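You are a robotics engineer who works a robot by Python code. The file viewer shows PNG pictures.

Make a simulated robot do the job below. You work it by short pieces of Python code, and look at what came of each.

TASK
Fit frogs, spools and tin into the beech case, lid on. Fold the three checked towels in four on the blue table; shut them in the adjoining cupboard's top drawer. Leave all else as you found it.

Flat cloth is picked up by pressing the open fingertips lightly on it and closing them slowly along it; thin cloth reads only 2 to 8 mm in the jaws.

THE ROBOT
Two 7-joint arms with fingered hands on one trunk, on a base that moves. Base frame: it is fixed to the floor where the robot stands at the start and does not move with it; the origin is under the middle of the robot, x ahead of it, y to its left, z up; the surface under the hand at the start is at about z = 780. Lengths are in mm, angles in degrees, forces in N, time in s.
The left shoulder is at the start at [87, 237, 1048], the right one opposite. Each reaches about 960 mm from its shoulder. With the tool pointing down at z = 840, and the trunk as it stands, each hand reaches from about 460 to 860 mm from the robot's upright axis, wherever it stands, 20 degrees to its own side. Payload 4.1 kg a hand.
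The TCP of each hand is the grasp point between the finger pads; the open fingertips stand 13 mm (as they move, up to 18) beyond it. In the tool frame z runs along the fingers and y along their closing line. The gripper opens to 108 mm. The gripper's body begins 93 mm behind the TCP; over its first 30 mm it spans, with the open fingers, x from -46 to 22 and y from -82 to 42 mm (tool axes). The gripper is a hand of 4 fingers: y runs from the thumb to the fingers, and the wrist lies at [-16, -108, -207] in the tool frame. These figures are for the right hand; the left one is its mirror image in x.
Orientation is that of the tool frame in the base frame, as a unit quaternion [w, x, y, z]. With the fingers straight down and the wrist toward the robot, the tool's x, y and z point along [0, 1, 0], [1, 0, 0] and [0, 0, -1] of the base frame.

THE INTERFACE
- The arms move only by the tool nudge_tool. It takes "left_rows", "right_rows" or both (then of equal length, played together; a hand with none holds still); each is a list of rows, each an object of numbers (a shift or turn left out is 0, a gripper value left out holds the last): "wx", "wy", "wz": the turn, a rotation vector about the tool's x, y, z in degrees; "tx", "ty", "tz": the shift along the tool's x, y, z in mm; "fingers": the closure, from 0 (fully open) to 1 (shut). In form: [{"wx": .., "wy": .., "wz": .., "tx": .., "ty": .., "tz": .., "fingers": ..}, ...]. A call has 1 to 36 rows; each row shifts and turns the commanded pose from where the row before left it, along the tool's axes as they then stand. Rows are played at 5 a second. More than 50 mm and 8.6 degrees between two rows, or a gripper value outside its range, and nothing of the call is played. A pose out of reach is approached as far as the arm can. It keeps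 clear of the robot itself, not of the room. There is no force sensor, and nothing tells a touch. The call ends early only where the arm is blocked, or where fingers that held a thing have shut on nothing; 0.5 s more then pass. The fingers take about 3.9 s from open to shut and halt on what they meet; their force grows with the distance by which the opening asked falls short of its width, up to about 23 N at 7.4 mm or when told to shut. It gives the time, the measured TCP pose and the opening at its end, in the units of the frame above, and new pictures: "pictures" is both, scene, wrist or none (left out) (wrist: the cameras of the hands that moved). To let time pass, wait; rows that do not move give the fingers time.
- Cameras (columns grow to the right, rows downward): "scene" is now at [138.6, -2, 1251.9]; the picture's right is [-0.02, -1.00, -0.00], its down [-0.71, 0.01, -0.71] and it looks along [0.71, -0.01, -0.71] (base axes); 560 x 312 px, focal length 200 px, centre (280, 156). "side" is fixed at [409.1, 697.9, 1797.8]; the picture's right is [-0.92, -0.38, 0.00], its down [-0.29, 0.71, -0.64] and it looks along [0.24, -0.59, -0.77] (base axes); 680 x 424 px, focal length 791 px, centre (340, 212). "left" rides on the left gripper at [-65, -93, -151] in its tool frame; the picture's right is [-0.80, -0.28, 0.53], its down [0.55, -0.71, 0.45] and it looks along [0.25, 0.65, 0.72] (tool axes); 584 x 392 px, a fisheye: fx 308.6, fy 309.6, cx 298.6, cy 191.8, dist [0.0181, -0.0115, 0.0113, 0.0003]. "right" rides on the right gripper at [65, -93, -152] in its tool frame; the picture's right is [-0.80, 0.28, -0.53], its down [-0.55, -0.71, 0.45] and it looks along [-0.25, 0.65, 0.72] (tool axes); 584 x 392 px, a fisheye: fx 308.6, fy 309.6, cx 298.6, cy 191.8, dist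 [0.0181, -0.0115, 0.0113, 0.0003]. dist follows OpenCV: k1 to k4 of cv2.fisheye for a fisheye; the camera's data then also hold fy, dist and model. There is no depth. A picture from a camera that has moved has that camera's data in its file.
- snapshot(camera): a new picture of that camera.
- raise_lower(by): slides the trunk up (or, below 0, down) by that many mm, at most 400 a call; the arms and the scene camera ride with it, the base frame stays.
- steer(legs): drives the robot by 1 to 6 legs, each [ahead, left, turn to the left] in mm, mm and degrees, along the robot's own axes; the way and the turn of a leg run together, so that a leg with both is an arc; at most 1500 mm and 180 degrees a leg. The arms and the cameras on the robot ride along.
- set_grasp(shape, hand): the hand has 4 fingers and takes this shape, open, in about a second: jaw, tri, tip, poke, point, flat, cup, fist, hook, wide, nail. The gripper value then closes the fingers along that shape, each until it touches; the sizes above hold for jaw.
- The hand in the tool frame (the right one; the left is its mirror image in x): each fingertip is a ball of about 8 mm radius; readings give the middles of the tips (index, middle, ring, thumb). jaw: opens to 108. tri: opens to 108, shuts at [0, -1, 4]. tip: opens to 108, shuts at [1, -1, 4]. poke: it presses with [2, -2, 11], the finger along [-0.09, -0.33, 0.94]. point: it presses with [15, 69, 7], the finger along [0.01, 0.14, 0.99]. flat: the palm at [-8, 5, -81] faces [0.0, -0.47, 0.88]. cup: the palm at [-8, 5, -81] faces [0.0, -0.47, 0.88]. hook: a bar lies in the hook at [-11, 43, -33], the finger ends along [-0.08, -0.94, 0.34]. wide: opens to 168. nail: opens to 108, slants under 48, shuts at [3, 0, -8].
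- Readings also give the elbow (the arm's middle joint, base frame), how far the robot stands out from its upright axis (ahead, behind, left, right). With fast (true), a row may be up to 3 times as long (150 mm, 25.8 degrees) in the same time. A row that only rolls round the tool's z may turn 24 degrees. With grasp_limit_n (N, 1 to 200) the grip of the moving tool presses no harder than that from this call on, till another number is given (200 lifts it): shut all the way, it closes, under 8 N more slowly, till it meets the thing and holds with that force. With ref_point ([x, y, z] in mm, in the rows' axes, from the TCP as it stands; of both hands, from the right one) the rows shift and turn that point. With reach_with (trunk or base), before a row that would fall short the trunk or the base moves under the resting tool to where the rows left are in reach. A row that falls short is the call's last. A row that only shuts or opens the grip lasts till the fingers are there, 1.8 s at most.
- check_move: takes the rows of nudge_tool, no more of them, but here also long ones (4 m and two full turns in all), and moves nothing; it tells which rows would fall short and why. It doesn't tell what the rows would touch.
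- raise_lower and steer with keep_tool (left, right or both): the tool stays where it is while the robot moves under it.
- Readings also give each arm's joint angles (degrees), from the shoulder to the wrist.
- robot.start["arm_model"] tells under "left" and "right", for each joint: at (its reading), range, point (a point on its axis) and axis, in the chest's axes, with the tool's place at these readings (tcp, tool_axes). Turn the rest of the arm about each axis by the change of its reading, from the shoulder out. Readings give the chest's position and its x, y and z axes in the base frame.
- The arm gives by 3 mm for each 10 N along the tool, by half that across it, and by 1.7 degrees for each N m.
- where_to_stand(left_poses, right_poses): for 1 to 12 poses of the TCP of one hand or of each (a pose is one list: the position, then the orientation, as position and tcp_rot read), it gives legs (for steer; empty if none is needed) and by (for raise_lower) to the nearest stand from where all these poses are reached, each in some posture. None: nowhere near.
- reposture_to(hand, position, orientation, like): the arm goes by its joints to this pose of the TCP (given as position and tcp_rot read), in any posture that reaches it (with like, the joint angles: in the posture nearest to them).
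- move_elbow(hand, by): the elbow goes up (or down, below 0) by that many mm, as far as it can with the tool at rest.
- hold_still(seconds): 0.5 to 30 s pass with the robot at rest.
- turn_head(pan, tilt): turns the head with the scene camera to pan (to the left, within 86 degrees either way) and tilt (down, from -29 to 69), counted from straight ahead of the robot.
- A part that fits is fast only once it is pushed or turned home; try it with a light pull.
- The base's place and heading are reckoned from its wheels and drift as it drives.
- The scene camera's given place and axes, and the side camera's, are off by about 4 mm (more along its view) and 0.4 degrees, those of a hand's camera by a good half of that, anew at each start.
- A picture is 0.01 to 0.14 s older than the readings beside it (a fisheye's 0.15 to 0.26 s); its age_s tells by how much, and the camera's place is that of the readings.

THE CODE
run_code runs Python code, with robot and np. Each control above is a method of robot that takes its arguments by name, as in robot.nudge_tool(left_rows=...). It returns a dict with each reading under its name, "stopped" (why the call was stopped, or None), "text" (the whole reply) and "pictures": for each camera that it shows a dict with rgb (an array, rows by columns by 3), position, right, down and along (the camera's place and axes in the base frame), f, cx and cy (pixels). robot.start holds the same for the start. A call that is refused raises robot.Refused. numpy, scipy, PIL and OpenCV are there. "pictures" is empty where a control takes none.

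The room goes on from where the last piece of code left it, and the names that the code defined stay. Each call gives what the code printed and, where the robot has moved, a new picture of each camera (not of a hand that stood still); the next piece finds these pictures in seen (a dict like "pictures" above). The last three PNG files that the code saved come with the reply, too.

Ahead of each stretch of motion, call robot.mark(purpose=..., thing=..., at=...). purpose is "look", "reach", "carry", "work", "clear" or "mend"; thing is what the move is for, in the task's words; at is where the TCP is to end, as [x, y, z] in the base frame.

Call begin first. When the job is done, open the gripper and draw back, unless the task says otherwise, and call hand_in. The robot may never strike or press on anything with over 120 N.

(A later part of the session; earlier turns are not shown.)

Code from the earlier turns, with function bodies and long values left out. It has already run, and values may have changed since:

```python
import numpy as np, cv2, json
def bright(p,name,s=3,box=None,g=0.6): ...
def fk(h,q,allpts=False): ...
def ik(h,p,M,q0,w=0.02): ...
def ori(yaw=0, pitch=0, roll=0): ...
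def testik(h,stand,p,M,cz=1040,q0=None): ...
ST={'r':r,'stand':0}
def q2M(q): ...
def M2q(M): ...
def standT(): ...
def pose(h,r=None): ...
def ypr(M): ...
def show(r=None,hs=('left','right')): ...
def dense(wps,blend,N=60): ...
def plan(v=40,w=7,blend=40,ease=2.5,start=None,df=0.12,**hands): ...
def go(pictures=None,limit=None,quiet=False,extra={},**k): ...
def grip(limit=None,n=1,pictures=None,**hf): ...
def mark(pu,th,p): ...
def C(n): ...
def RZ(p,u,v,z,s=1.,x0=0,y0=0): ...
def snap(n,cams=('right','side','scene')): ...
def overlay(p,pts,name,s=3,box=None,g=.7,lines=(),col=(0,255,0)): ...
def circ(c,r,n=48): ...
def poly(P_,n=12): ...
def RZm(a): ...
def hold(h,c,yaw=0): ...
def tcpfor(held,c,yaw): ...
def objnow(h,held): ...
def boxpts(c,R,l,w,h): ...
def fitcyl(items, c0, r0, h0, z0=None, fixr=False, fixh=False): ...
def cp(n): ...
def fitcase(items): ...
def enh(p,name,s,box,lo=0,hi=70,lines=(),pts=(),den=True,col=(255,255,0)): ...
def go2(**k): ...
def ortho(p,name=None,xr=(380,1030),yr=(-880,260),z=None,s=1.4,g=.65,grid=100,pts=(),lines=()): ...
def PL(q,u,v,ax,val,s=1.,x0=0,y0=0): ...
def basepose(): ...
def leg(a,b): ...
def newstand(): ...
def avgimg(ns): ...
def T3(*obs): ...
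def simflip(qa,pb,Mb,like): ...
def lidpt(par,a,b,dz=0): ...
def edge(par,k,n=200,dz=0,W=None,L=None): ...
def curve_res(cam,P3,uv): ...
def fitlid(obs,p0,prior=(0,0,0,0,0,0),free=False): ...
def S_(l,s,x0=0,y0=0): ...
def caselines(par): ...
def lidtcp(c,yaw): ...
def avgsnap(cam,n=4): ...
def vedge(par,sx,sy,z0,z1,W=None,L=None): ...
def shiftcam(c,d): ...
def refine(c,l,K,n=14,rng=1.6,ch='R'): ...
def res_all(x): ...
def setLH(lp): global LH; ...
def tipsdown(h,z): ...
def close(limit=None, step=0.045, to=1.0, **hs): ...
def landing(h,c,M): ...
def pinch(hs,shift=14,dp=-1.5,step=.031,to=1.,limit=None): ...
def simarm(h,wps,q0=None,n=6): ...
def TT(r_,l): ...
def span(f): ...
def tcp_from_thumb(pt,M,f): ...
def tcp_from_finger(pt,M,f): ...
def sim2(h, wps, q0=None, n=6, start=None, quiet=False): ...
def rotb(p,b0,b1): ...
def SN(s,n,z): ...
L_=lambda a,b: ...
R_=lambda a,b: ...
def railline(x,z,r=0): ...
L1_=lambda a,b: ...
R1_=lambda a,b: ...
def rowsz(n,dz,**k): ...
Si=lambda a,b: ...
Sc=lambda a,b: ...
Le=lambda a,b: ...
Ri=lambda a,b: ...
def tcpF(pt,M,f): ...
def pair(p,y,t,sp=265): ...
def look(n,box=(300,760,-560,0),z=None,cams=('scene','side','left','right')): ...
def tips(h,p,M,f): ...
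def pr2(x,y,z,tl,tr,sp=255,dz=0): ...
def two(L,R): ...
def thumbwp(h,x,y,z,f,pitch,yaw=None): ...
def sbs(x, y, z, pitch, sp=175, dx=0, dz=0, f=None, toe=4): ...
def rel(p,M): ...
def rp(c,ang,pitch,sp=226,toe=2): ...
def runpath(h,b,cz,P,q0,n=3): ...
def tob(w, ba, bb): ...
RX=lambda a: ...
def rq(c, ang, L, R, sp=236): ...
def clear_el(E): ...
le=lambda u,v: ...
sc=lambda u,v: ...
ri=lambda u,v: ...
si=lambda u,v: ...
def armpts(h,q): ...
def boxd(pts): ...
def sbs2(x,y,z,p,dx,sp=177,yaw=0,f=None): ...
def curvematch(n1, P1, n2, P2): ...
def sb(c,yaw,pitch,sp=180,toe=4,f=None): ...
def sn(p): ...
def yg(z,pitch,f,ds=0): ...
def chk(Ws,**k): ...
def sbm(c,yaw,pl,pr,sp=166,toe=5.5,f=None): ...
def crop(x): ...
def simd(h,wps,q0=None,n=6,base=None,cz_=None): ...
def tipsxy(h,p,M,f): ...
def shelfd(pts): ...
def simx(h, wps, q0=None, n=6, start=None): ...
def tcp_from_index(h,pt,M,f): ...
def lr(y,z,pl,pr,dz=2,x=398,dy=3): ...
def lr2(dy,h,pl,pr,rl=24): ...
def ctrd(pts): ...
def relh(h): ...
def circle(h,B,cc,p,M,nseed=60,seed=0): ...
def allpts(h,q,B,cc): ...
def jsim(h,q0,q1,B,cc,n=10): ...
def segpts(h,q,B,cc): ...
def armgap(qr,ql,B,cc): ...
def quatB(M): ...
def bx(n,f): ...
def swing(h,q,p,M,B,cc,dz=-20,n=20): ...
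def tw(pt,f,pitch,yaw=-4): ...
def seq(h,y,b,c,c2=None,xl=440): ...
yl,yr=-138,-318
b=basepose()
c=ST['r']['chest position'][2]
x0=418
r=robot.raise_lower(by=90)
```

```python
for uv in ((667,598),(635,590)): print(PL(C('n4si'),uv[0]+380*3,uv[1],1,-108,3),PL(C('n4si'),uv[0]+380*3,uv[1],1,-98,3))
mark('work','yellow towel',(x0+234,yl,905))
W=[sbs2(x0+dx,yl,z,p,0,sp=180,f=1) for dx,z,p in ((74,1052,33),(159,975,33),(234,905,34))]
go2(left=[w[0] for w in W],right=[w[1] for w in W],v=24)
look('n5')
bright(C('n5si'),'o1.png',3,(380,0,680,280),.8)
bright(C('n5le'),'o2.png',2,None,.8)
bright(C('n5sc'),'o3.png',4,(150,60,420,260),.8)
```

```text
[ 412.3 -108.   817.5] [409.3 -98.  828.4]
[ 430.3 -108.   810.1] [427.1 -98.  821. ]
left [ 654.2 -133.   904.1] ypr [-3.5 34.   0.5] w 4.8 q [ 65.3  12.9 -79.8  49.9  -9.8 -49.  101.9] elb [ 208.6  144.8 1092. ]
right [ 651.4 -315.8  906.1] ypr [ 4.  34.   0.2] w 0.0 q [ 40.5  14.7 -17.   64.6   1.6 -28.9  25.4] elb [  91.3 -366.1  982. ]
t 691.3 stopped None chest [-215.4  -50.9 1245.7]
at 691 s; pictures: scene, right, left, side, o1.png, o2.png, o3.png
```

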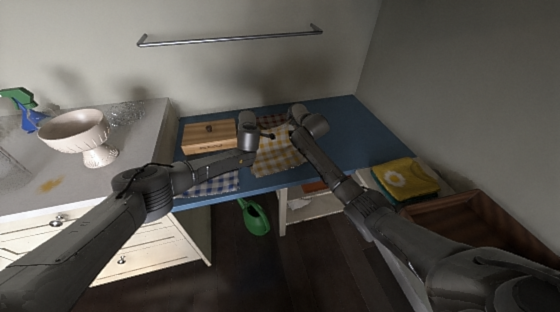

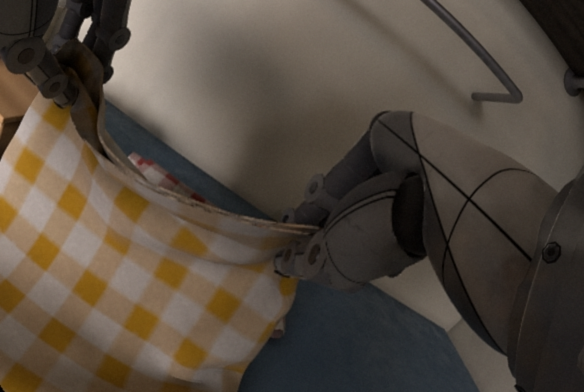

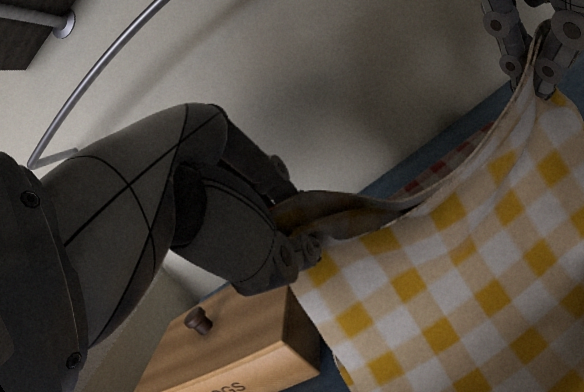

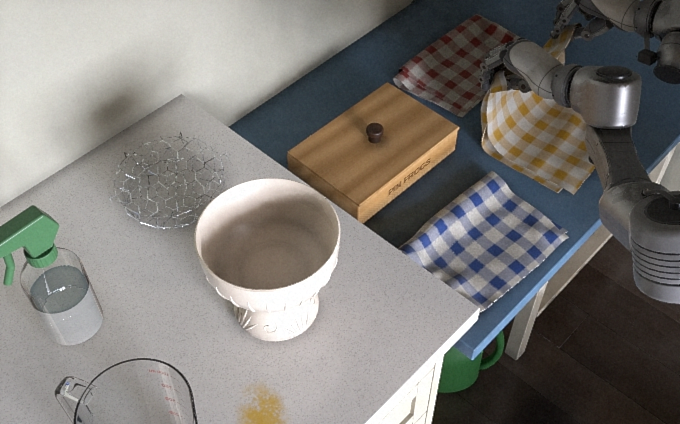

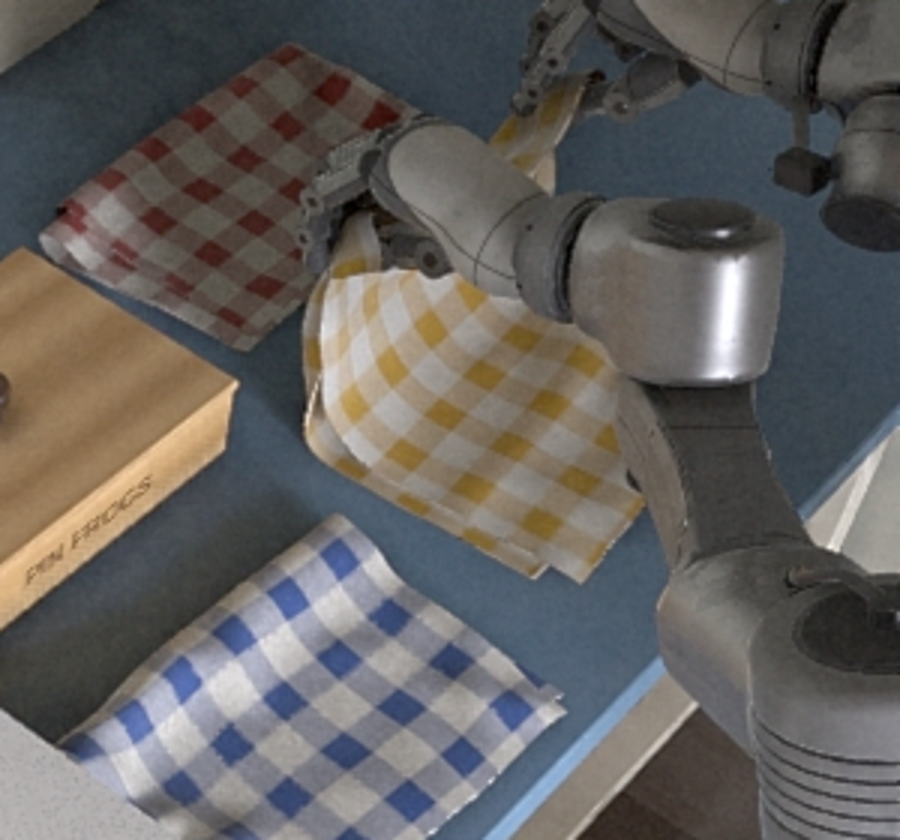

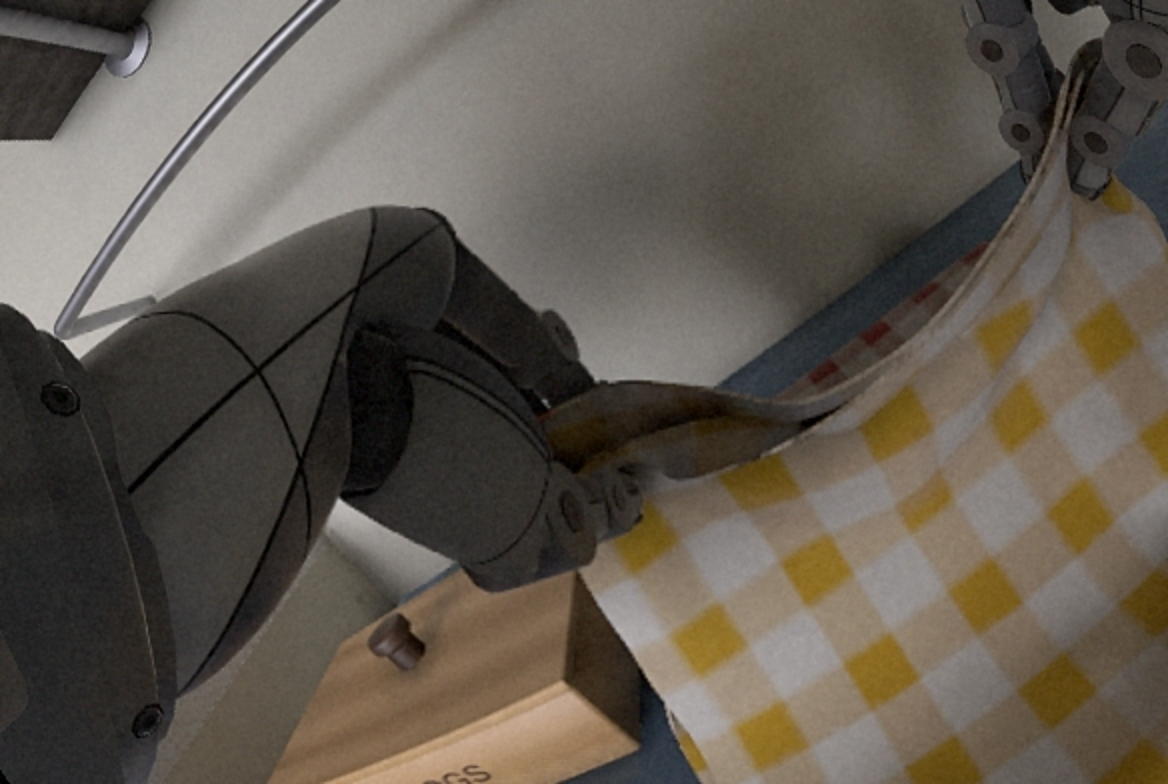

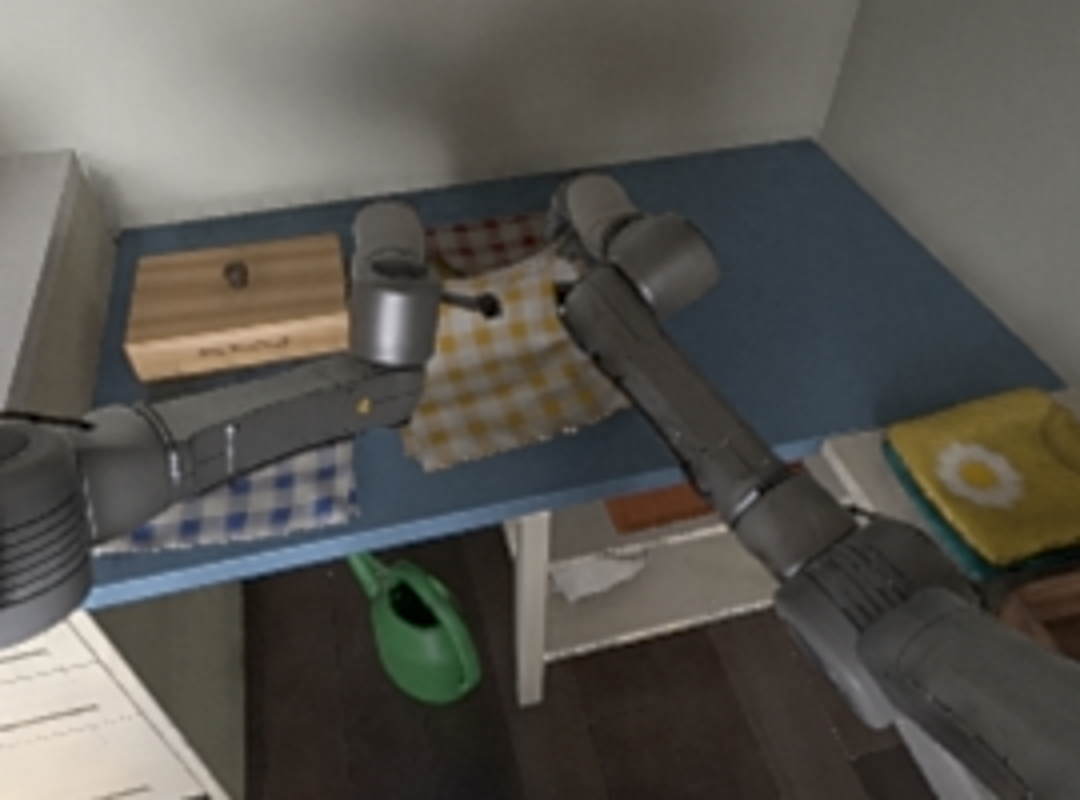

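```python
for uv in ((582,583),(534,579),(643,510),(310,440)): print(uv,RZ(C('n5si'),*uv,786,3,380,0))
for uv in ((428,470),(405,452),(520,447),(575,430),(630,403)): print(uv,RZ(C('n5sc'),*uv,786,4,150,60))
ortho(C('n5sc'),'o1.png',xr=(350,750),yr=(-420,0),z=786,s=2.2,grid=50)
ortho(C('n5si'),'o2.png',xr=(350,750),yr=(-420,0),z=786,s=2.2,grid=50)
```

```text
(582, 583) [ 462.  -114.4  786. ]
(534, 579) [483.5 -98.5 786. ]
(643, 510) [ 466.8 -186.6  786. ]
(310, 440) [ 642.2 -101.5  786. ]
(428, 470) [ 458.5 -116.7  786. ]
(405, 452) [489.  -96.7 786. ]
(520, 447) [ 465.6 -218.8  786. ]
(575, 430) [ 474.6 -283.9  786. ]
(630, 403) [ 498.6 -356.9  786. ]
at 691 s; pictures: o1.png, o2.png
```

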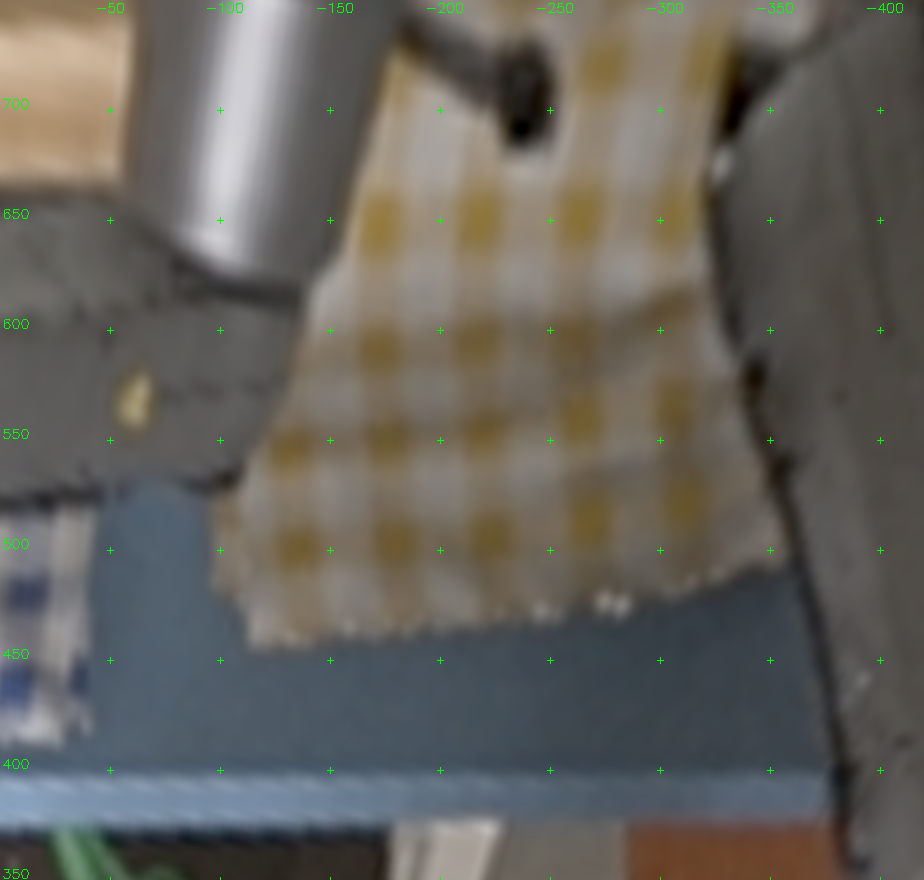

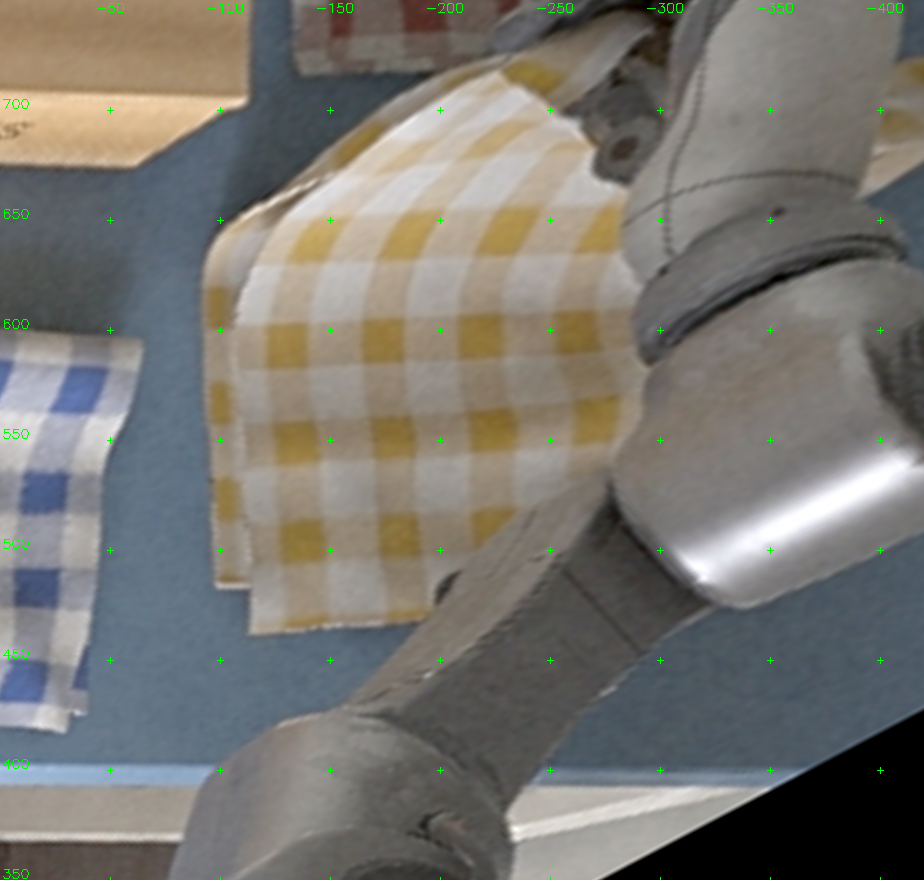

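```python
mark('work','yellow towel',(510,-142,817))
W=[sbs2(624,-138,899,36,-4,sp=179,yaw=1,f=1),sbs2(580,-140,883,38,-9,sp=179,yaw=2,f=1),sbs2(545,-141,852,41,-14,sp=179,yaw=3,f=1),sbs2(527,-142,817,43,-17,sp=179,yaw=4,f=1)]
go2(left=[w[0] for w in W],right=[w[1] for w in W],v=18)
look('n6')
bright(C('n6si'),'o1.png',3,(380,0,680,280),.8)
bright(C('n6le'),'o2.png',2,None,.8)
bright(C('n6ri'),'o3.png',2,None,.8)
```

```text
left [ 506.8 -146.3  819.1] ypr [-0.  42.9 -0.8] w 4.8 q [ 51.   12.8 -86.5  65.9 -31.4 -71.7 115.3] elb [ 157.3  173.7 1008. ]
right [ 528.3 -321.3  816.4] ypr [ 7.9 43.1  0. ] w 0.0 q [ 17.6  12.5 -14.4  78.8  -5.8 -11.9  22.3] elb [ -44.  -369.5  896. ]
t 695.4 stopped None chest [-216.7  -50.9 1246.4]
at 695 s; pictures: scene, right, left, side, o1.png, o2.png, o3.png
```

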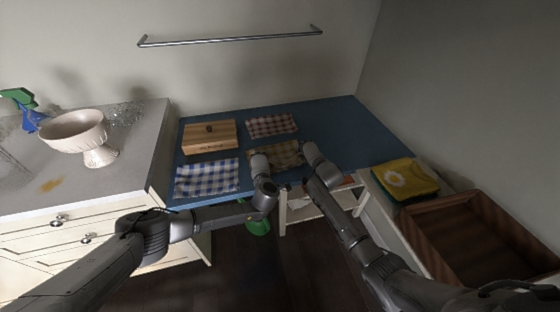

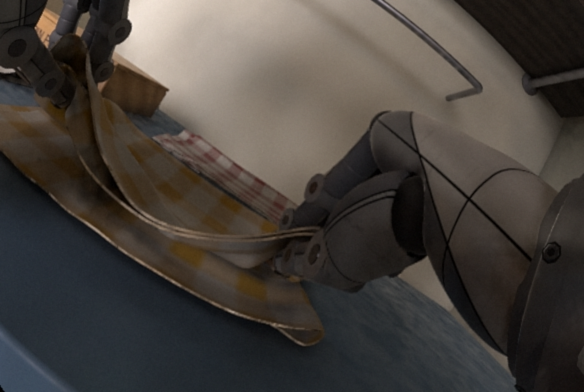

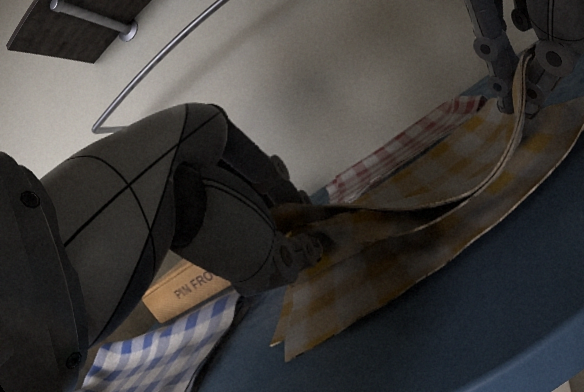

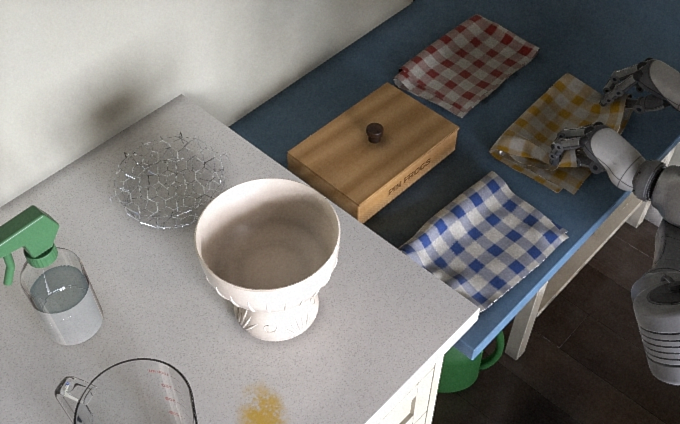

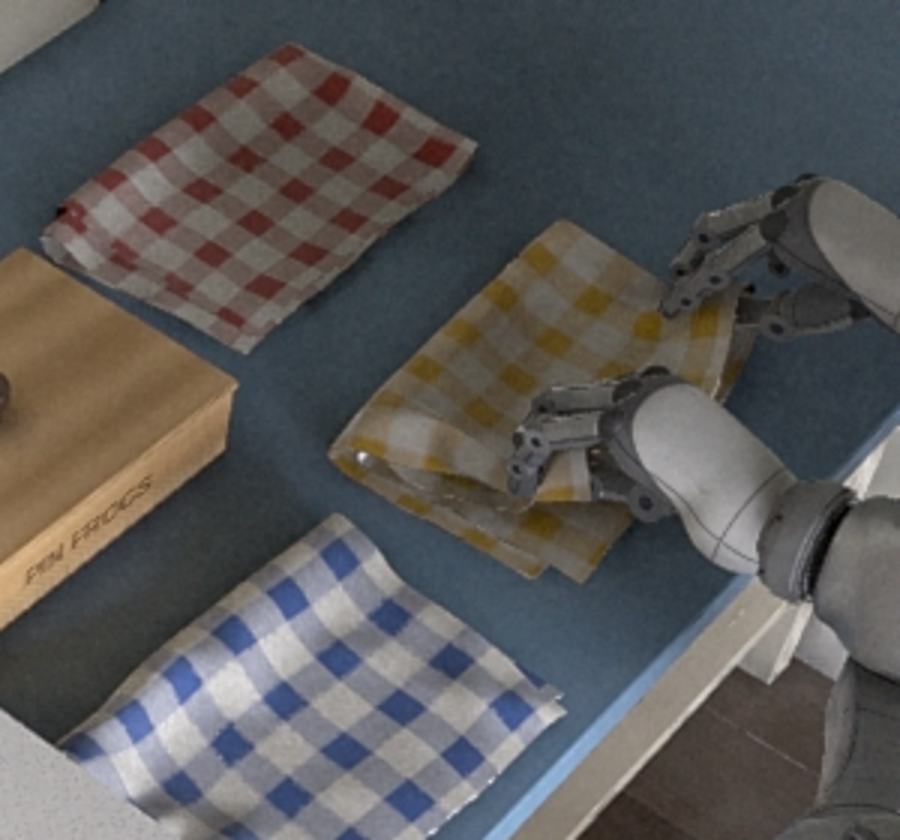

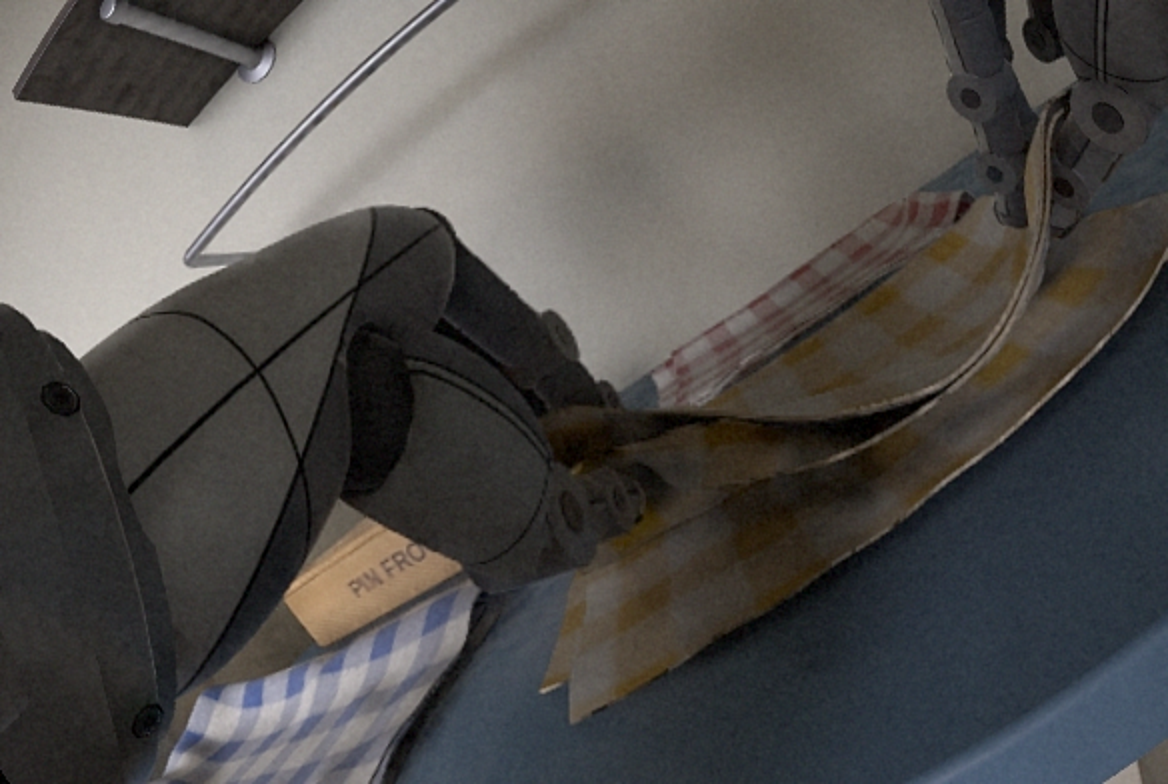

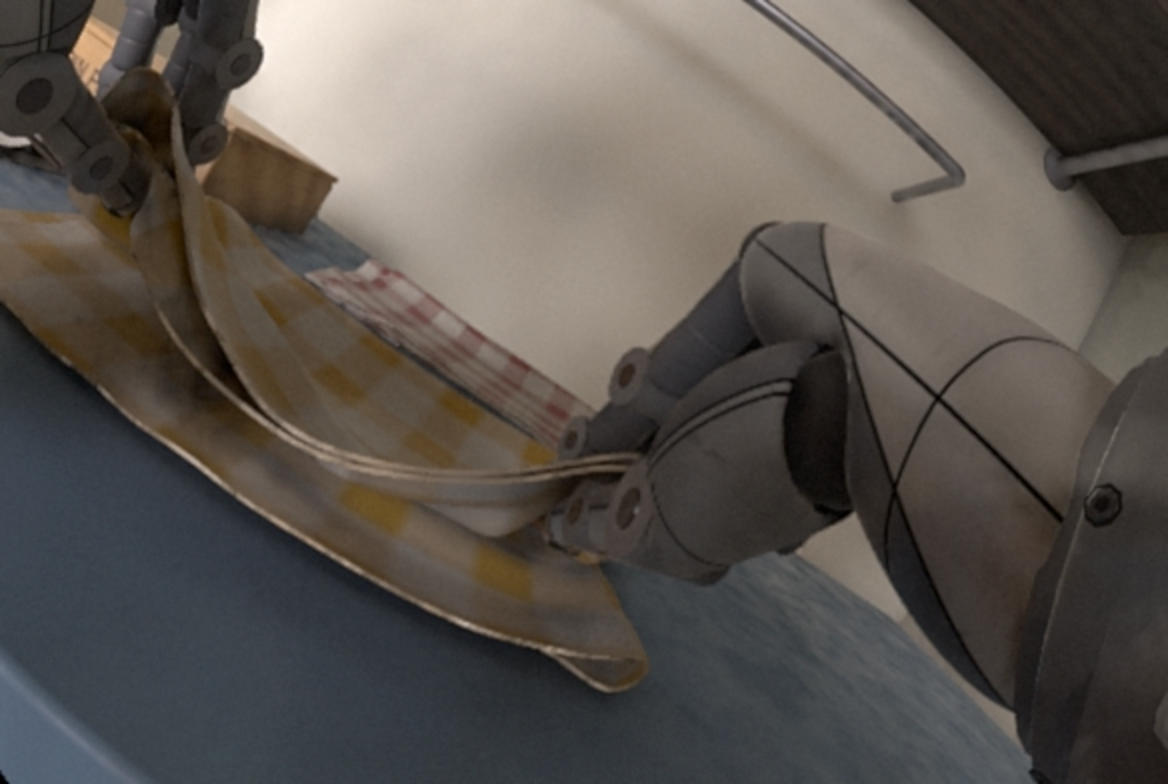

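```python
A=[(560,425),(650,420),(760,422),(860,415),(930,392),(990,340),(1030,270),(1045,180),(1055,110)]
B=[(175,110),(185,220),(215,330),(260,410),(330,455),(420,472),(520,472),(630,458)]
try: print(curvematch(C('n6le'),A,C('n6ri'),B,2))
except Exception as e: print(e)
for uv in ((100,390),(200,470),(300,545),(450,620),(550,648),(640,660),(610,692)): print(uv,RZ(C('n6ri'),*uv,787,2))
for uv in ((572,722),(540,690),(700,660),(900,520),(1100,345)): print(uv,RZ(C('n6le'),*uv,787,2))
```

```text
curvematch() takes 4 positional arguments but 5 were given
(100, 390) [ 463.6 -201.9  787. ]
(200, 470) [ 466.8 -233.5  787. ]
(300, 545) [ 468.1 -261.9  787. ]
(450, 620) [ 478.  -299.8  787. ]
(550, 648) [ 492.5 -328.   787. ]
(640, 660) [ 515.1 -361.2  787. ]
(610, 692) [ 487.2 -347.3  787. ]
(572, 722) [ 456.5 -122.   787. ]
(540, 690) [ 479.9 -104.3  787. ]
(700, 660) [ 458.8 -160.7  787. ]
(900, 520) [ 469.9 -218.9  787. ]
(1100, 345) [ 482.5 -294.   787. ]
at 695 s; pictures: none, as the robot has not moved
```

```python
curvematch('n6le',np.array(A)/2,'n6ri',np.array(B)/2)
print()
curvematch('n6le',np.array([(620,465),(720,470),(800,465),(880,435)])/2,'n6ri',np.array([(135,150),(135,230),(160,320),(200,370),(260,420),(330,460)])/2)
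ortho(C('n6si'),'o2.png',xr=(400,700),yr=(-420,-50),z=792,s=2.5,grid=50)
```

```text
(np.float64(280.0), np.float64(212.5)) [ 217.5 -250.3  881.7] 0.8 199
(np.float64(325.0), np.float64(210.0)) [ 478.9 -180.   840.4] 0.1 10
(np.float64(380.0), np.float64(211.0)) [ 470.3 -202.4  827.7] 0.0 33
(np.float64(430.0), np.float64(207.5)) [ 463.3 -222.1  818.6] 0.1 55
(np.float64(465.0), np.float64(196.0)) [ 453.9 -236.3  817.8] 0.0 71
(np.float64(495.0), np.float64(170.0)) [ 428.9 -244.2  829.6] 0.0 65
(np.float64(515.0), np.float64(135.0)) [ 408.6 -246.6  842.3] 0.1 45
(np.float64(522.5), np.float64(90.0)) [ 394.6 -246.6  853.8] 0.0 15
(np.float64(527.5), np.float64(55.0)) [ 388.2 -248.   859.2] 0.9 0

(np.float64(310.0), np.float64(232.5)) [ 479.  -167.1  834.2] 0.6 0
(np.float64(360.0), np.float64(235.0)) [ 464.4 -189.6  825.1] 0.1 33
(np.float64(400.0), np.float64(232.5)) [ 458.9 -205.3  818.2] 0.0 62
(np.float64(440.0), np.float64(217.5)) [ 442.8 -221.6  821. ] 0.0 77
at 695 s; pictures: o2.png
```

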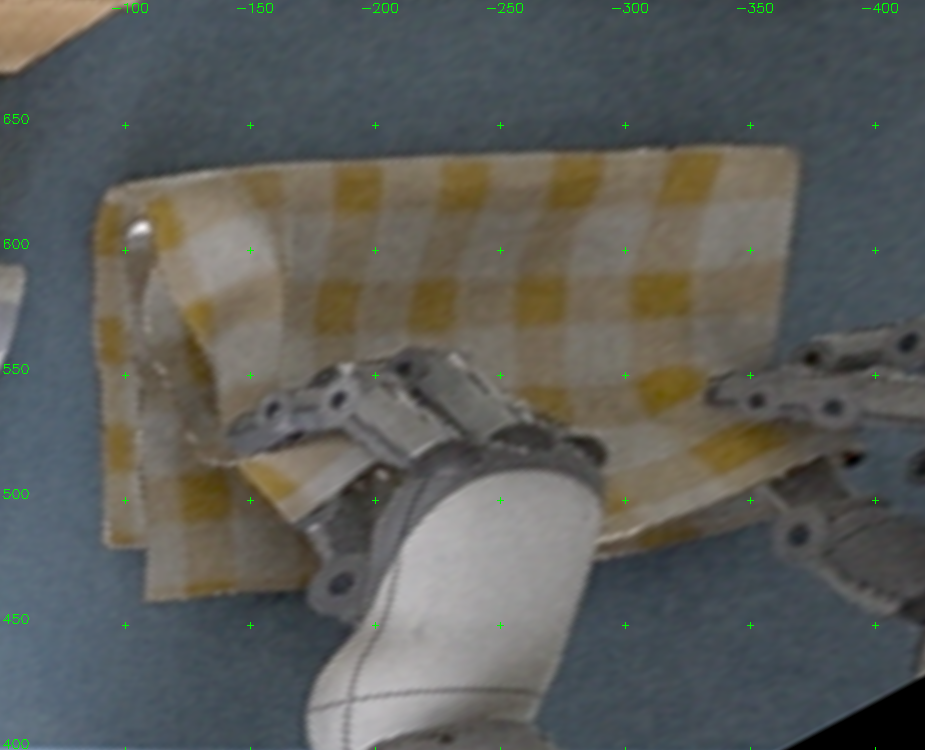

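```python
mark('clear','yellow towel',(415,-146,868))
go2(left=rel(*pose('left')),right=rel(*pose('right')),v=[8,12,20,28],blend=10,df=.06)
look('n7')
bright(C('n7si'),'o1.png',3,(380,0,680,330),.8)
ortho(C('n7si'),'o2.png',xr=(380,920),yr=(-420,250),z=790,s=1.6,grid=50)
bright(C('n7ri'),'o3.png',2,None,.8)
```

```text
left [ 412.3 -146.1  869.2] ypr [-0.  42.9 -0.8] w 35.5 q [ 47.5  16.9 -86.2  89.3 -32.9 -88.1 105.2] elb [146.4 205.9 995. ]
right [ 433.7 -334.8  866.2] ypr [ 8.  43.1 -0.1] w 34.2 q [  5.3  19.3 -16.7 103.3  -5.8 -23.   25.6] elb [-130.5 -412.3  884. ]
t 698.1 stopped None chest [-217.6  -51.  1245.6]
at 698 s; pictures: scene, right, left, side, o1.png, o2.png, o3.png
```

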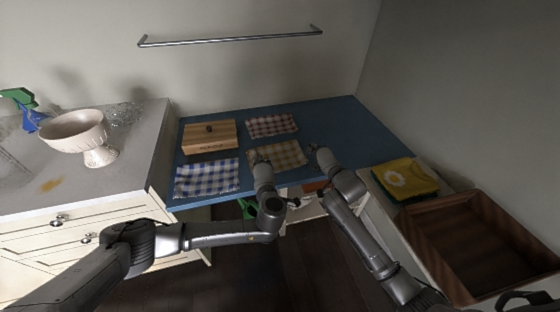

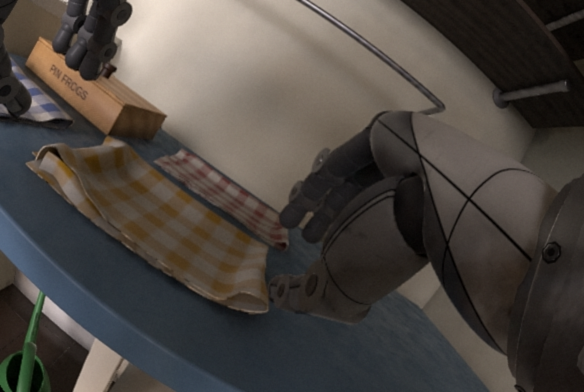

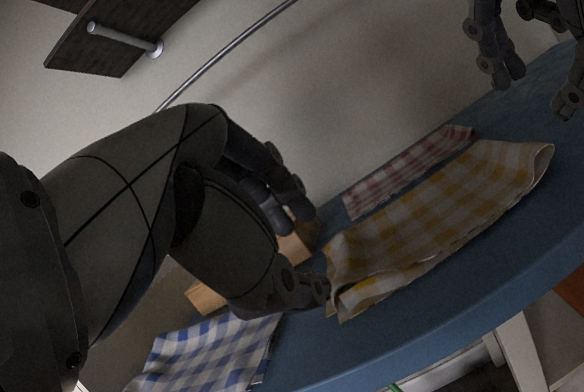

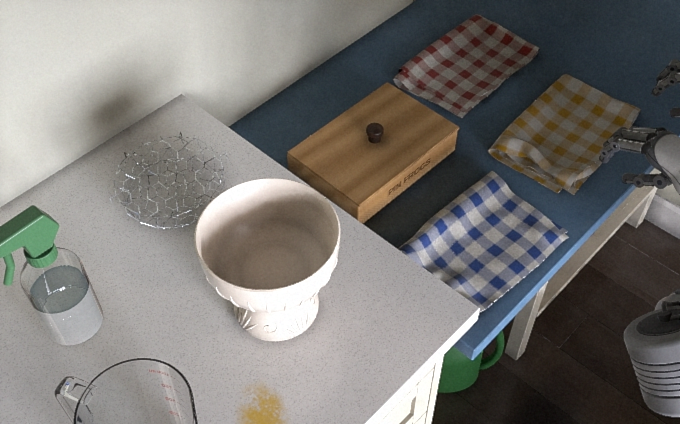

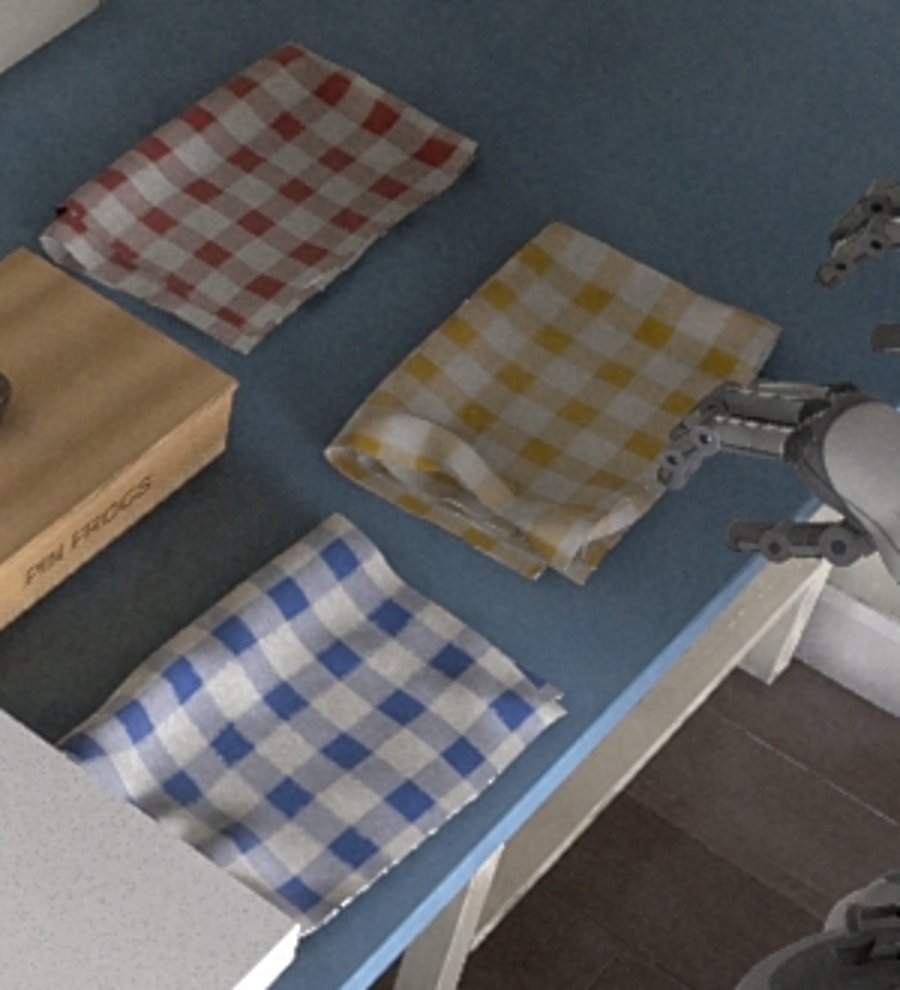

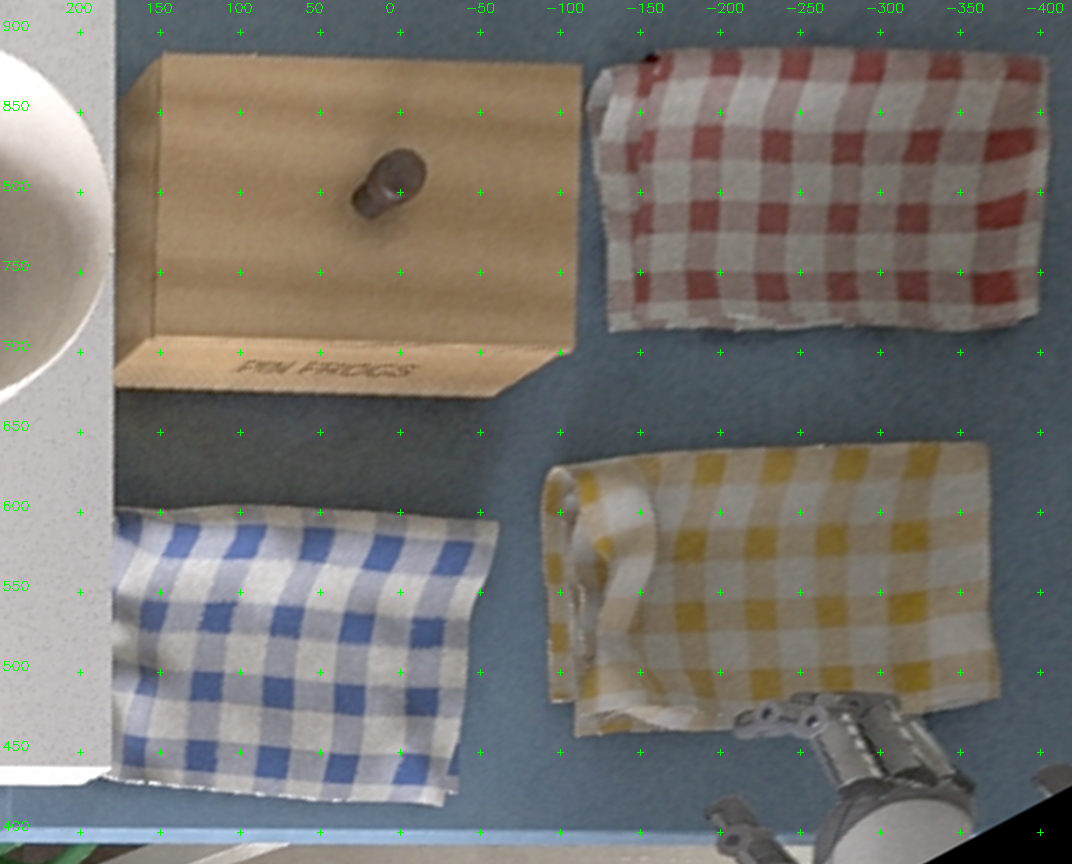

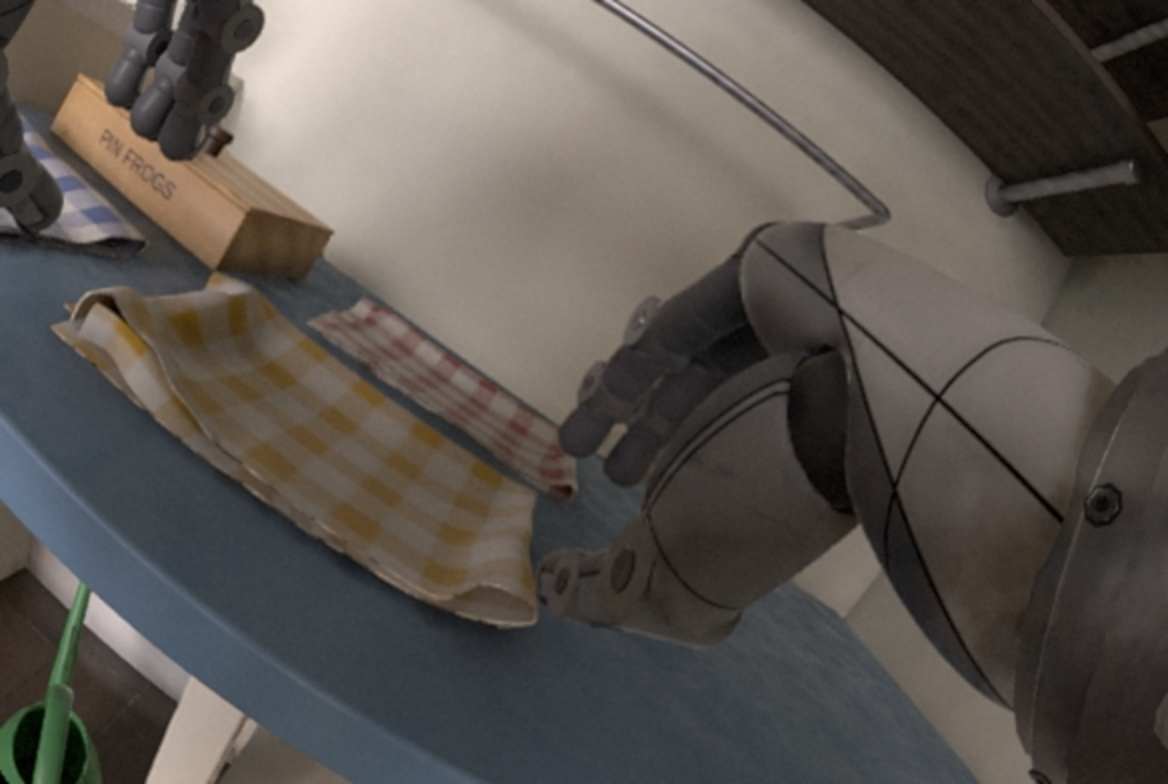

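```python
bright(C('n7le'),'o1.png',5,(300,170,480,340),.7)
bright(C('n7ri'),'o2.png',5,(10,110,200,250),.7)
bright(C('n7si'),'o3.png',9,(480,120,600,205),.8)
print(T3(('n7ri',225,275,2,0,0),('n7si',405,425,3,380,0)))
print(T3(('n7ri',115,290,2,0,0),('n7si',575,535,3,380,0)))
```

```text
(array([ 590.6, -117.3,  814.9]), [5.1, 5.1])
(array([ 478.6, -124.8,  806.5]), [0.8, 0.8])
at 698 s; pictures: o1.png, o2.png, o3.png
```

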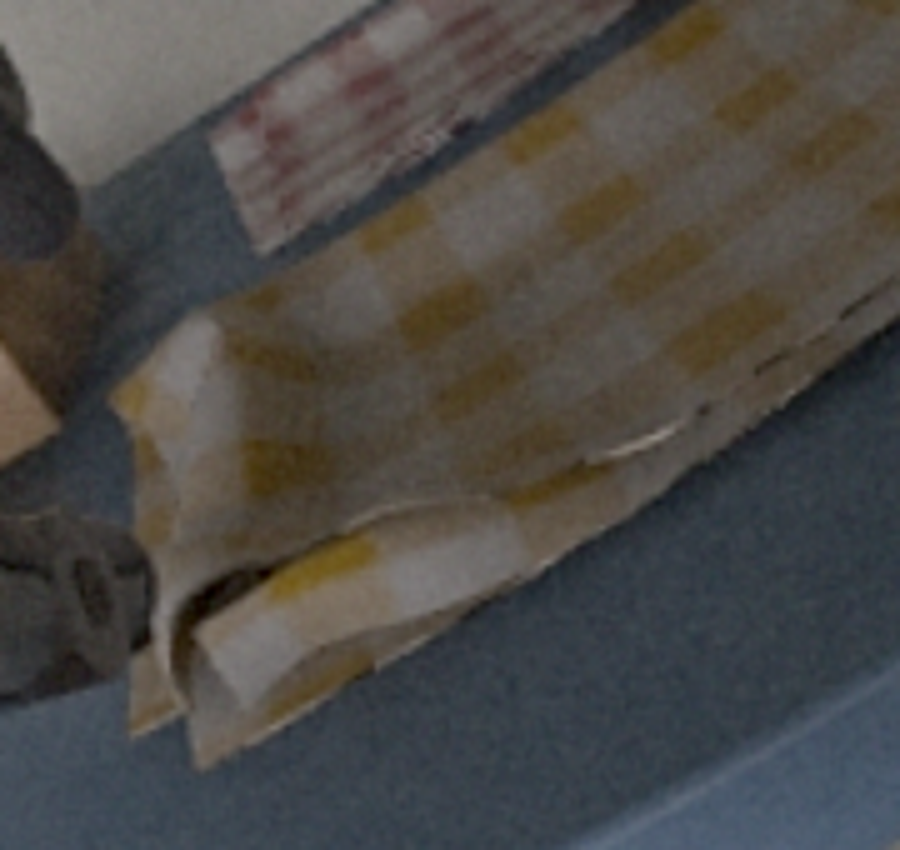

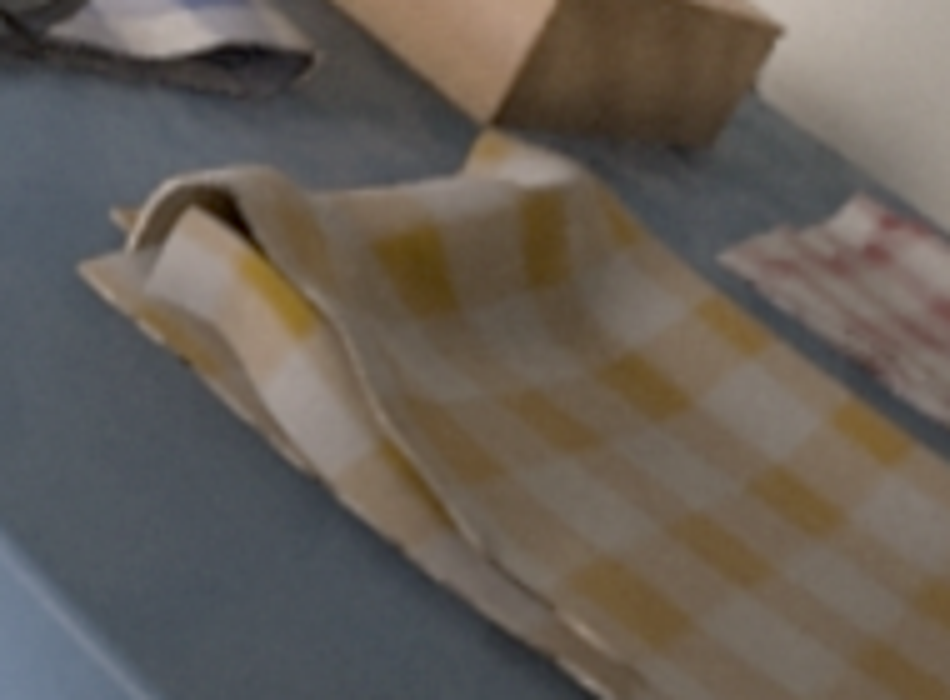

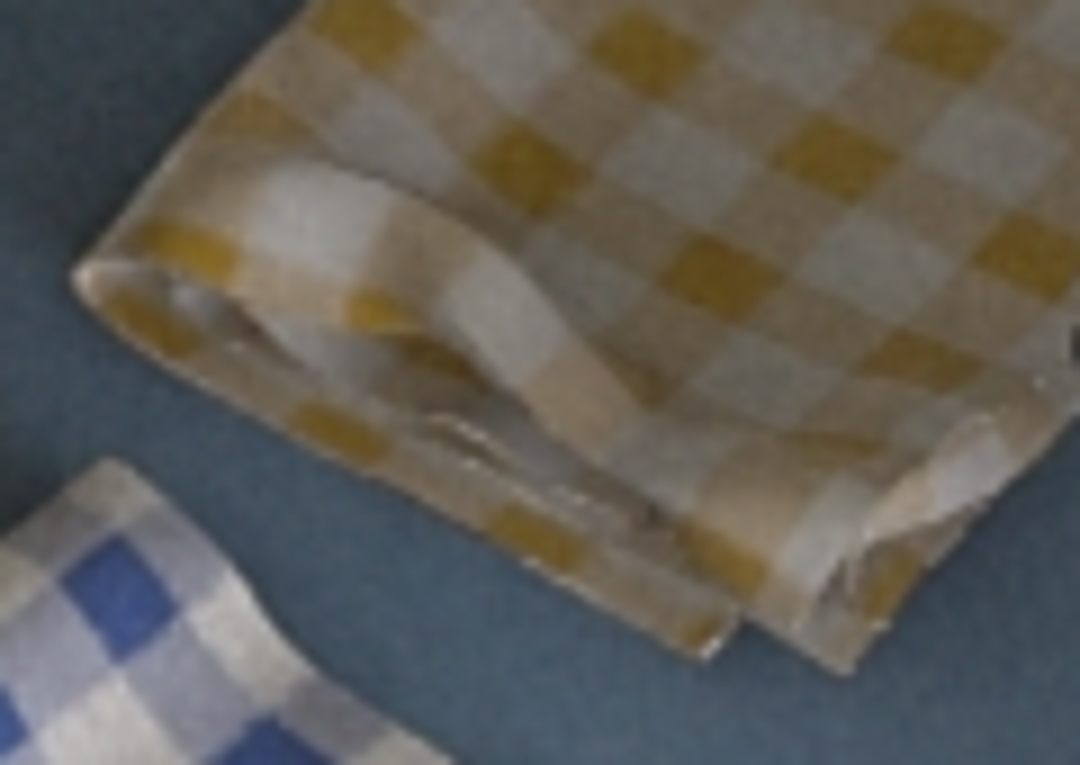

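```python
b=basepose(); c=ST['r']['chest position'][2]
Ms=ori(0,-1,0); f=.2
SM=[((490,-165,850),ori(0,18,0),.4),((538,-182,815),Ms,f),((538,-178,801.5),Ms,f),((534,-98,801.5),Ms,f),((525,-80,850),ori(0,6,0),f)]
for w in SM: print(tips('left',np.array(w[0],float),w[1],w[2]).tolist())
simx('left',[(b,c,np.array(w[0],float),w[1]) for w in SM])
```

```text
[[529.6, -174.0, 858.6], [529.6, -155.0, 858.6], [528.3, -137.0, 862.5], [452.4, -161.2, 835.2]]
[[588.8, -191.0, 810.1], [588.8, -172.0, 810.1], [588.9, -154.0, 814.1], [487.1, -176.6, 813.4]]
[[588.8, -187.0, 796.6], [588.8, -168.0, 796.6], [588.9, -150.0, 800.6], [487.1, -172.6, 799.9]]
[[584.8, -107.0, 796.6], [584.8, -88.0, 796.6], [584.9, -70.0, 800.6], [483.1, -92.6, 799.9]]
[[576.0, -89.0, 851.3], [576.0, -70.0, 851.3], [575.6, -52.0, 855.3], [474.6, -74.6, 842.2]]
left [ 490. -165.  850.] q [ 55.  12. -76.  77.   0. -75.  92.] e 0.0 el [ 195.  163. 1035.] shelf 550 box 444 q6 [-85. -75.]
left [ 538. -182.  815.] q [ 63.   2. -71.  49.  27. -63.  74.] e 0.0 el [ 206.   83. 1076.] shelf 477 box 467 q6 [-73. -63.]
left [ 538. -178.  802.] q [ 63.   2. -71.  47.  27. -61.  74.] e 0.0 el [ 203.   82. 1071.] shelf 479 box 499 q6 [-62. -61.]
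left [534. -98. 802.] q [ 57.  15. -69.  65.  25. -65.  74.] e 0.0 el [ 208.  173. 1055.] shelf 488 box 509 q6 [-65. -62.]
left [525. -80. 850.] q [ 55.  21. -68.  79.  17. -71.  79.] e 0.0 el [ 206.  218. 1056.] shelf 485 box 565 q6 [-71. -66.]
at 698 s; pictures: none, as the robot has not moved
```

```python
Ms=ori(0,1,0); f=.2
mark('work','yellow towel',(534,-98,801))
SM=[((490,-165,855),ori(0,18,0),.35),((538,-184,818),Ms,f),((538,-180,801),Ms,f),((534,-96,801),Ms,f),((520,-78,850),ori(0,10,0),f)]
go2(left=SM,v=[30,26,10,12,22],blend=8,df=.08)
look('n8')
bright(C('n8si'),'o3.png',6,(450,60,660,220),.8)
bright(C('n8ri'),'o2.png',4,(0,100,300,330),.7)
```

```text
left [519.9 -78.3 850.2] ypr [0.  9.8 0.3] w 86.4 q [ 54.8  23.2 -69.7  83.2  11.2 -72.   82.8] elb [ 185.7  232.3 1053. ]
t 702.4 stopped None chest [-217.   -50.8 1246.1]
at 702 s; pictures: scene, left, side, o3.png, o2.png
```

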